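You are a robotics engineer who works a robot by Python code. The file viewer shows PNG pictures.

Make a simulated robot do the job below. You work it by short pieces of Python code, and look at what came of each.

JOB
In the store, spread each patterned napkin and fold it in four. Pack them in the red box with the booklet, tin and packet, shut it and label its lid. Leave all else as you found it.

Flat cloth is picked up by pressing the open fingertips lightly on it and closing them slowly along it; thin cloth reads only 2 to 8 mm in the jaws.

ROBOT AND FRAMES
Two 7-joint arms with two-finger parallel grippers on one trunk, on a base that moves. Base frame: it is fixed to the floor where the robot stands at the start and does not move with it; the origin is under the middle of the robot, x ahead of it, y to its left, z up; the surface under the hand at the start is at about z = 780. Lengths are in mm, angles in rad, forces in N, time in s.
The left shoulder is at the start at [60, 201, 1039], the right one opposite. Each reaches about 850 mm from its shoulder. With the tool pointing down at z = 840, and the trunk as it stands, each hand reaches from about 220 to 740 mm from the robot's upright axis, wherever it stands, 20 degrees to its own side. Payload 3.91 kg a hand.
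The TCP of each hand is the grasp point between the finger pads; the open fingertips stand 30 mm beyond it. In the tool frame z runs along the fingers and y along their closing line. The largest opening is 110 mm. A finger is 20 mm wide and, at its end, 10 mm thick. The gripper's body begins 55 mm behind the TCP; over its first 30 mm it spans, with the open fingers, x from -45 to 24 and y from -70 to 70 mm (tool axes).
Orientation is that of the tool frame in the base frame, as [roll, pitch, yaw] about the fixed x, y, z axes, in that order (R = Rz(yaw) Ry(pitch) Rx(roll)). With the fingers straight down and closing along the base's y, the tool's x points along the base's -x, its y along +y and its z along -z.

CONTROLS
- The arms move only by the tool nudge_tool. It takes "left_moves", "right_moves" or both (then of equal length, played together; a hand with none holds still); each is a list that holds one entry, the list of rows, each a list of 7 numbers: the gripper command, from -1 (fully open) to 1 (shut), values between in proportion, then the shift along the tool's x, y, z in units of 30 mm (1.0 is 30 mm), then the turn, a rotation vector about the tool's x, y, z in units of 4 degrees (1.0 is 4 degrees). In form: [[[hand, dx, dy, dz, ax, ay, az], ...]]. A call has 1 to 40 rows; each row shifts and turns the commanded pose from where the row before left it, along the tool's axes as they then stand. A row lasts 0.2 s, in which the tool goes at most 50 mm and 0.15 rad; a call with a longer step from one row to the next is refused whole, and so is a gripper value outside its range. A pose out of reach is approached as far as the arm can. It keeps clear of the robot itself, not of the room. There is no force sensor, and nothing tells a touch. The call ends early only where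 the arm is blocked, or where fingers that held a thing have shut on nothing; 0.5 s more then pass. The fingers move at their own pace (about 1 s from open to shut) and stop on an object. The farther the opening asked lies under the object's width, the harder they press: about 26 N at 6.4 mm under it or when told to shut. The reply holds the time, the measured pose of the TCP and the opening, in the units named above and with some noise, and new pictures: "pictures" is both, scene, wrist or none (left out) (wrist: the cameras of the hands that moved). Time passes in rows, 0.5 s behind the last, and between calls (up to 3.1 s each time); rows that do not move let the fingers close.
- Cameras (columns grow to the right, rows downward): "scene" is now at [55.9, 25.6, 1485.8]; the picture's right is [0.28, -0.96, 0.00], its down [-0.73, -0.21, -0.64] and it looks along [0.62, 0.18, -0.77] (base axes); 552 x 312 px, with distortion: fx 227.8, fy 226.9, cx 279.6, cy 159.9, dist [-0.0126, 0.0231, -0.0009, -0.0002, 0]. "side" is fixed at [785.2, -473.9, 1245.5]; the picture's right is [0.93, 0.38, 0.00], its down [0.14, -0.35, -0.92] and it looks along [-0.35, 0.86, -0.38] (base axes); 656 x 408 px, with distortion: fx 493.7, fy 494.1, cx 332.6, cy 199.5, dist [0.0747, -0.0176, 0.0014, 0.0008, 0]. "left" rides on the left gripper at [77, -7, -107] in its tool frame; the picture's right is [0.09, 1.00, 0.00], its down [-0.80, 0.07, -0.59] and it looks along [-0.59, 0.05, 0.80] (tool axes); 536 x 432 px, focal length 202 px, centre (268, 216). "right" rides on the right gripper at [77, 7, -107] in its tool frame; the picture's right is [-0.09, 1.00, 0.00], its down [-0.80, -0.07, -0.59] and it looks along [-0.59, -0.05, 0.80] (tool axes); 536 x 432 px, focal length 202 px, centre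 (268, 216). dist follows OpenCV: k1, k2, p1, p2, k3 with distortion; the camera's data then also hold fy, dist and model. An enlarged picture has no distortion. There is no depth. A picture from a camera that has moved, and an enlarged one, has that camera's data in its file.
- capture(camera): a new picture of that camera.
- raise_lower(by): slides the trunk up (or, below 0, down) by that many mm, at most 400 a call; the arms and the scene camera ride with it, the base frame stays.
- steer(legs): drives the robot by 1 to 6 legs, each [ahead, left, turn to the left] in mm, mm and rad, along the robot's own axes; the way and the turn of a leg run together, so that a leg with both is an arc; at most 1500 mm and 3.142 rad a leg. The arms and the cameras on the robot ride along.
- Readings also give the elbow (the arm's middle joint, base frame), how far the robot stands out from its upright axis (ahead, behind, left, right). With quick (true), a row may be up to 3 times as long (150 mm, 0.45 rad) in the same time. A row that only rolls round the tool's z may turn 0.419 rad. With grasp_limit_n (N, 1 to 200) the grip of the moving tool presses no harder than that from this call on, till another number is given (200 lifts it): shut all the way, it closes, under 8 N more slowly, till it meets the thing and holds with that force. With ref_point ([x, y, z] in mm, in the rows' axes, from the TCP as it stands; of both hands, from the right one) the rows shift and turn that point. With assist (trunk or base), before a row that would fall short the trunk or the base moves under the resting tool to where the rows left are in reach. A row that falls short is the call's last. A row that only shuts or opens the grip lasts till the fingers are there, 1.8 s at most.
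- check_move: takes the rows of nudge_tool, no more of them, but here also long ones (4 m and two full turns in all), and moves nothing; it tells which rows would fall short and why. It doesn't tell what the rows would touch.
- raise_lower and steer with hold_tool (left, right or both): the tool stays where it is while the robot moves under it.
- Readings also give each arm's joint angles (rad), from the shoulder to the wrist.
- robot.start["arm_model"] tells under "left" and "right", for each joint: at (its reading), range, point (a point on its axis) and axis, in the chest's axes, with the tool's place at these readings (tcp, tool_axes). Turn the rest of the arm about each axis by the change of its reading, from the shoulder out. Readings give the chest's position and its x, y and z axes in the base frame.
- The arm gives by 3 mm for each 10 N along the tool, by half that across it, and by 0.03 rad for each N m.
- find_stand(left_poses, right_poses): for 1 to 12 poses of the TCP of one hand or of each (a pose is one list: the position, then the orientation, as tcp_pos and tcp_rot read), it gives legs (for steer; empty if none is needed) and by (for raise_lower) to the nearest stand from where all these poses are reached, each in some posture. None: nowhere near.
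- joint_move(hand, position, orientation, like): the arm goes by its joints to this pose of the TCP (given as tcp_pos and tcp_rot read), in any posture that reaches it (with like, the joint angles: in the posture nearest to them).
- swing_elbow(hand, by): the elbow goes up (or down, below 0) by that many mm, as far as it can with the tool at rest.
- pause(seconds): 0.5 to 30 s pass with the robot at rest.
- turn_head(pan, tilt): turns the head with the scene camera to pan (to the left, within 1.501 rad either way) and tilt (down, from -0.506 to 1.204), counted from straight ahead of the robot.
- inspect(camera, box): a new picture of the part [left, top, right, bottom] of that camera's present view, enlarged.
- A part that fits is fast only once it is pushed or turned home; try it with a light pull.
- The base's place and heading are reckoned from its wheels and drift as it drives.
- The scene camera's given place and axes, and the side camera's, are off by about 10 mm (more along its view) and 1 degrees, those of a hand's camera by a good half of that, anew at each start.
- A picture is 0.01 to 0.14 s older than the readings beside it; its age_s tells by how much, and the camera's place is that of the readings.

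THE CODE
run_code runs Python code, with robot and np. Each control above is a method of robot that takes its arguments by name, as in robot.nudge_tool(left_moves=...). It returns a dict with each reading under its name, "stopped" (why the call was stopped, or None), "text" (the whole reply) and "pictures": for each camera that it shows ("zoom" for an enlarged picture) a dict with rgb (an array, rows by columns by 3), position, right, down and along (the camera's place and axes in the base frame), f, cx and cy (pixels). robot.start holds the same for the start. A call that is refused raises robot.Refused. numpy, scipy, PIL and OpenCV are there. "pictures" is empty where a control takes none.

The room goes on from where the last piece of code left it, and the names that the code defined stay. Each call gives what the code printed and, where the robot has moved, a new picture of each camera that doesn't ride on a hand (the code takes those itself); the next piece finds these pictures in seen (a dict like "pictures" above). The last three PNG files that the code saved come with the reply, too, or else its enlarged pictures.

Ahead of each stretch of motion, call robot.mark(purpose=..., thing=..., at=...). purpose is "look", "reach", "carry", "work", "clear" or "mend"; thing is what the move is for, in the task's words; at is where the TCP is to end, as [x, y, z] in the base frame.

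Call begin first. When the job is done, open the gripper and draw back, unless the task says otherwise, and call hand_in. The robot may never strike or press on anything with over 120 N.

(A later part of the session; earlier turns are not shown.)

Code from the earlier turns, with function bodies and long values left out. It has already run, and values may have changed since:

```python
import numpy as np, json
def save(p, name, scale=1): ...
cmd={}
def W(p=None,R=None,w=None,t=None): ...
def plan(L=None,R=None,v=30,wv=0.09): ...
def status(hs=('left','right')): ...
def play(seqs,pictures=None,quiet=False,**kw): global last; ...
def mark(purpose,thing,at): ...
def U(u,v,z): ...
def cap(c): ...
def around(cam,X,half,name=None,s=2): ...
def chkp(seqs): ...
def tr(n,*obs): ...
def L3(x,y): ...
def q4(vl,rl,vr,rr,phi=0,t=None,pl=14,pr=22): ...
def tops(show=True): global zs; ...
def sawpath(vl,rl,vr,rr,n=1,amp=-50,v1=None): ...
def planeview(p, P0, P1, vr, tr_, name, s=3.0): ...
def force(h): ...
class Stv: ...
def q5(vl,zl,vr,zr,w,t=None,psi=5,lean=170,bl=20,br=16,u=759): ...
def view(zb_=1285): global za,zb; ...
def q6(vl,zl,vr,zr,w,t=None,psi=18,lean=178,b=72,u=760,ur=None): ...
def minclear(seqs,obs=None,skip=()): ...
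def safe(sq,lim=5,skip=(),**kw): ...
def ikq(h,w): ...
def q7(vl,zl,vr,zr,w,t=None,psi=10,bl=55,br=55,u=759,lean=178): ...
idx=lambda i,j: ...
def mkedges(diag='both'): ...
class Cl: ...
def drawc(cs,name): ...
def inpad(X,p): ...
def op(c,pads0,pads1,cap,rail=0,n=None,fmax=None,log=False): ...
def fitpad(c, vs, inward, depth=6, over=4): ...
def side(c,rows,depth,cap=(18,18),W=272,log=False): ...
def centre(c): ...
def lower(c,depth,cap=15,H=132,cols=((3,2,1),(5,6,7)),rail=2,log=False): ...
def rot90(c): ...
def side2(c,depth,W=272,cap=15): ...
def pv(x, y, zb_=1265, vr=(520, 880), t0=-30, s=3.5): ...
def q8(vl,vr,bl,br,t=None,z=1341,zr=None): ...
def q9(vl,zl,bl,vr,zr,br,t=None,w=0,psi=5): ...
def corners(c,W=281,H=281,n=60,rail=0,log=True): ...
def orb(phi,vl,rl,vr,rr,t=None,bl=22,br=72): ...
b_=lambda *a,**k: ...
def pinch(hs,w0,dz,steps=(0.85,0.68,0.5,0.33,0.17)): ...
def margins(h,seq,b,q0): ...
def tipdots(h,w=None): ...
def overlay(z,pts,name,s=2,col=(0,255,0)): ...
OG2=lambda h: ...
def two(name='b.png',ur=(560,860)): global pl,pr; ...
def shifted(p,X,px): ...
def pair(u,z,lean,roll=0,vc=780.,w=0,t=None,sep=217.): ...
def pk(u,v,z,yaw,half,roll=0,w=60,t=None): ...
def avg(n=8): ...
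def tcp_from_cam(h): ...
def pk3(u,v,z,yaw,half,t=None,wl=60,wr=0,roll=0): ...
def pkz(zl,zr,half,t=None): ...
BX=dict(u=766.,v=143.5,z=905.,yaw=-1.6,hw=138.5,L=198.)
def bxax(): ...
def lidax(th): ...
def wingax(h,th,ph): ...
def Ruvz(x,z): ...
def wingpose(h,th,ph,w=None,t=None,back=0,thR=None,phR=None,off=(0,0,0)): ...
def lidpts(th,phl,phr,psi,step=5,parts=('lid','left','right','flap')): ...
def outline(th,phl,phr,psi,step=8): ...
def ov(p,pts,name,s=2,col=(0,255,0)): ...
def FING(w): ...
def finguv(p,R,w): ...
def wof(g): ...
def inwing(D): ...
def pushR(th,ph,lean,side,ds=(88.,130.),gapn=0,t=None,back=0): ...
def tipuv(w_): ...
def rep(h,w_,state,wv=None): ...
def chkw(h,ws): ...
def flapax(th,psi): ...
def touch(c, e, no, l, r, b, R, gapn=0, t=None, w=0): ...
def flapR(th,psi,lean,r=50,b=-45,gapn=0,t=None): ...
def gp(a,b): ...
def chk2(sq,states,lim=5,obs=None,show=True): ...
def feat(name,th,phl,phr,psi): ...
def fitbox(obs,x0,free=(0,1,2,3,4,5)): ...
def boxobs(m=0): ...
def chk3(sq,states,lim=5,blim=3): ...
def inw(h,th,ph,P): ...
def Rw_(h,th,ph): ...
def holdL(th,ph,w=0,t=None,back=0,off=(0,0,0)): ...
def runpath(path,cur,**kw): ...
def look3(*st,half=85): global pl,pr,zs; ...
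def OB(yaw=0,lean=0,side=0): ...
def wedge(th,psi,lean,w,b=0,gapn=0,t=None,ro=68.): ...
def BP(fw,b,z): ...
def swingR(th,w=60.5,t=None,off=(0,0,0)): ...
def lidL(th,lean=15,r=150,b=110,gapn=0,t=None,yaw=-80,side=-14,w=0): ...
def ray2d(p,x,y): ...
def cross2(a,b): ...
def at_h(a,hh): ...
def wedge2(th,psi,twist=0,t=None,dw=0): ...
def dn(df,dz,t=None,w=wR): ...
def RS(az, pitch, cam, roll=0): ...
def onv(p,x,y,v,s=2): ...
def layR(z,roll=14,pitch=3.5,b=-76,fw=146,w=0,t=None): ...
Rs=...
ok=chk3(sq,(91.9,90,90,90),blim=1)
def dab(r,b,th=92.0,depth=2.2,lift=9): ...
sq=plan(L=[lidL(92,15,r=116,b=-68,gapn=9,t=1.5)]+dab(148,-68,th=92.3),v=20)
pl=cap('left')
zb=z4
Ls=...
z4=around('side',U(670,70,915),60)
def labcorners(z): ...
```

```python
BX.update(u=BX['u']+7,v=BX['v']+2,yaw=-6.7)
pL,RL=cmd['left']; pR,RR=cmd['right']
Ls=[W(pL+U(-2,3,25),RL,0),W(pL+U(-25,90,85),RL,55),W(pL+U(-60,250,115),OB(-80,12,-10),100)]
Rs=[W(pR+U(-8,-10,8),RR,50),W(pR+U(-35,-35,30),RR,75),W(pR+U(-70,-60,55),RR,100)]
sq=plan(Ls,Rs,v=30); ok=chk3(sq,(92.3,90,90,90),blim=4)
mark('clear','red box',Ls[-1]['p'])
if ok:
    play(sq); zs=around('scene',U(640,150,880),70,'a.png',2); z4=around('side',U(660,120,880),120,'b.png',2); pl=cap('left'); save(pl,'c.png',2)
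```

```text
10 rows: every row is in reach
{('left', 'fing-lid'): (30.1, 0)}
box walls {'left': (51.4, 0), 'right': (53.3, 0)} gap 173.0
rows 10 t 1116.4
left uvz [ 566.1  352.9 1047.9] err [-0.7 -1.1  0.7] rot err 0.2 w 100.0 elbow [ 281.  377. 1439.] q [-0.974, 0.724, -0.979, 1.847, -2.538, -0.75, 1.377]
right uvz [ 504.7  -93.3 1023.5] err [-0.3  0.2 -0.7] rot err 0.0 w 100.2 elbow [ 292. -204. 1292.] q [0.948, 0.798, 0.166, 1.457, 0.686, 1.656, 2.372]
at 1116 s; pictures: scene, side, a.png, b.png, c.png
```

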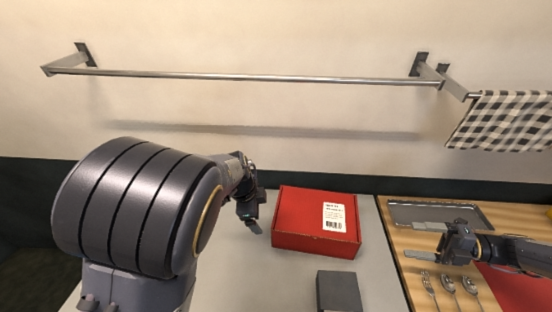

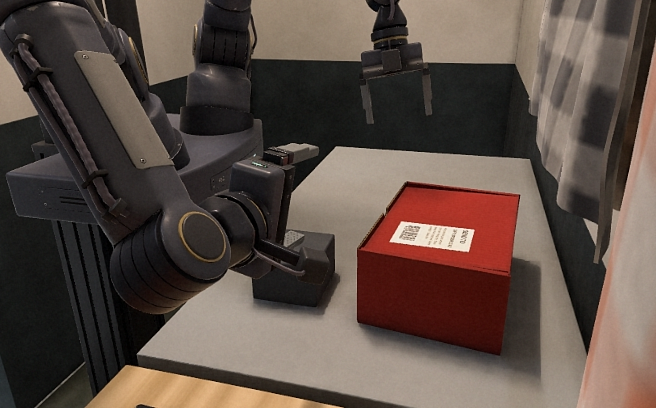

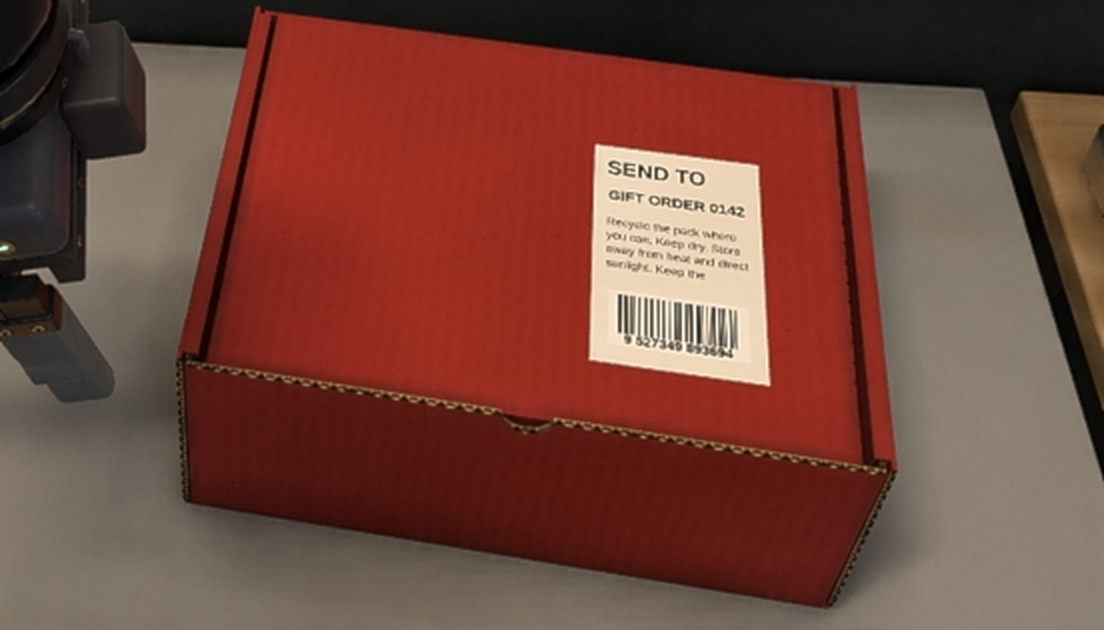

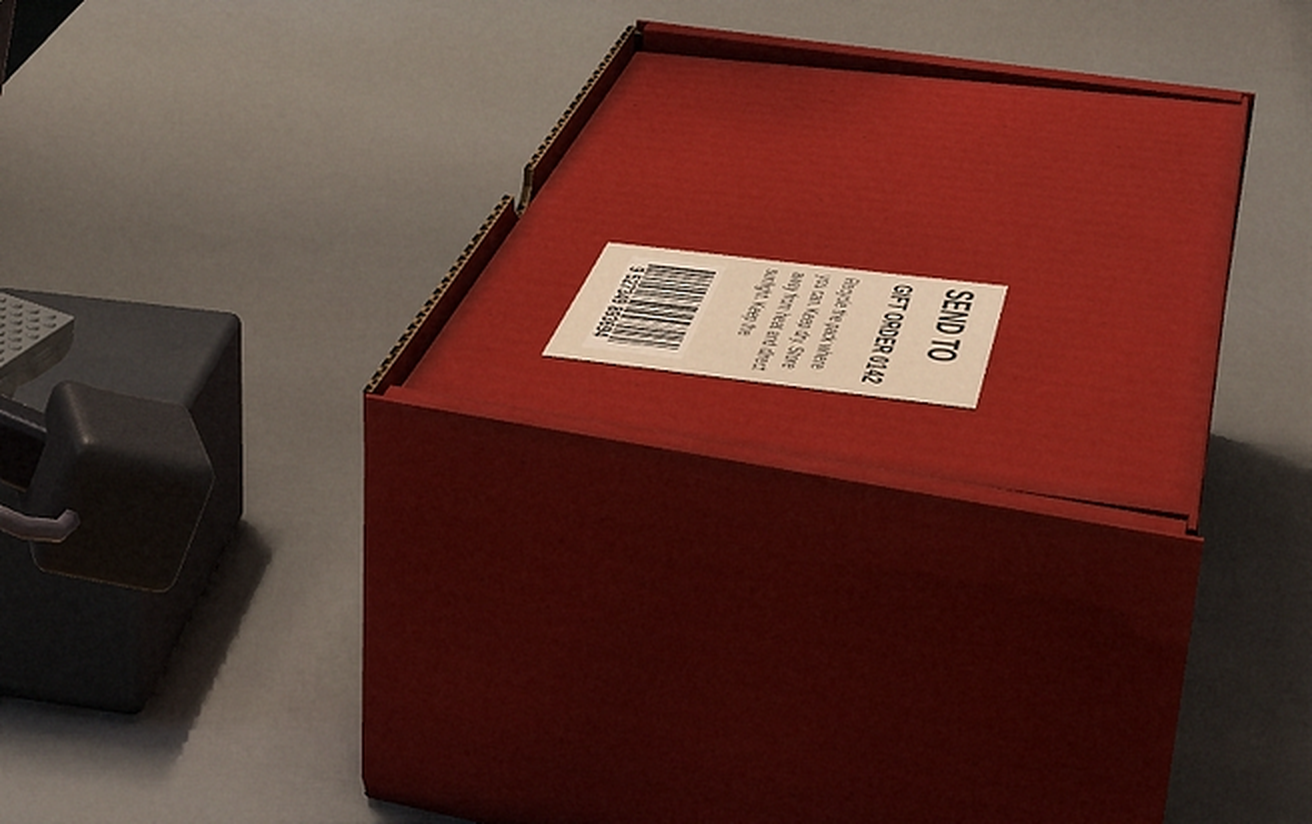

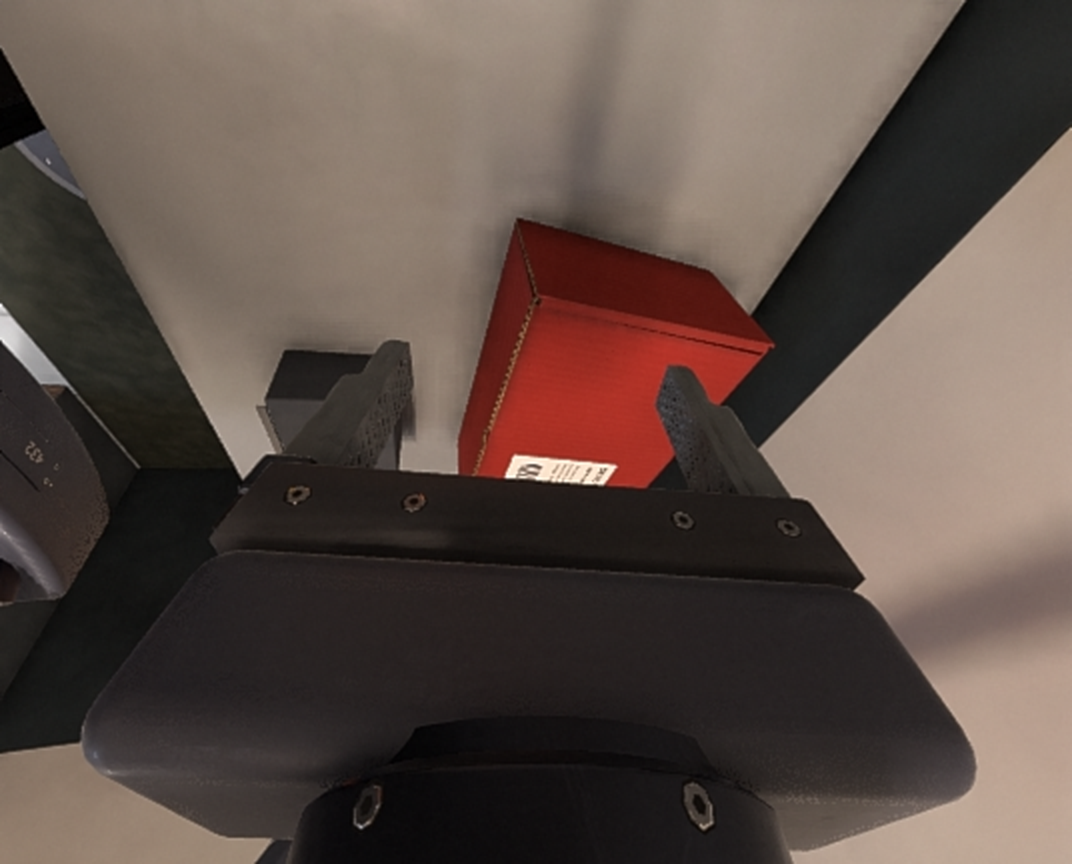

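```python
obs=[(zs,'frontL',178,354),(zs,'frontR',897,470),(zs,'backL',255,9),(zs,'backR',857,87),(pl,'frontL',535,295),(pl,'backL',775,346)]
x=fitbox(obs,[775,146,-6.7,92,90,90],free=(0,1,2))
c1=np.array(x[:2])-99*np.array([np.cos(np.radians(x[2])),np.sin(np.radians(x[2]))]); c0=np.array([766,143.5])-99*np.array([np.cos(np.radians(-1.6)),np.sin(np.radians(-1.6))])
print('shift',np.linalg.norm(c1-c0).round(),'turn',round(x[2]+1.6,1))
```

```text
u v yaw th phl phr [776.5 145.3  -7.3  92.   90.   90. ]
[('frontL', np.float64(2.3)), ('frontR', np.float64(1.5)), ('backL', np.float64(2.8)), ('backR', np.float64(1.6)), ('frontL', np.float64(5.7)), ('backL', np.float64(1.1))]
shift 16.0 turn -5.7
at 1116 s; pictures: none, as the robot has not moved
```

Request:
hand_in()

```text
Handed in.
```

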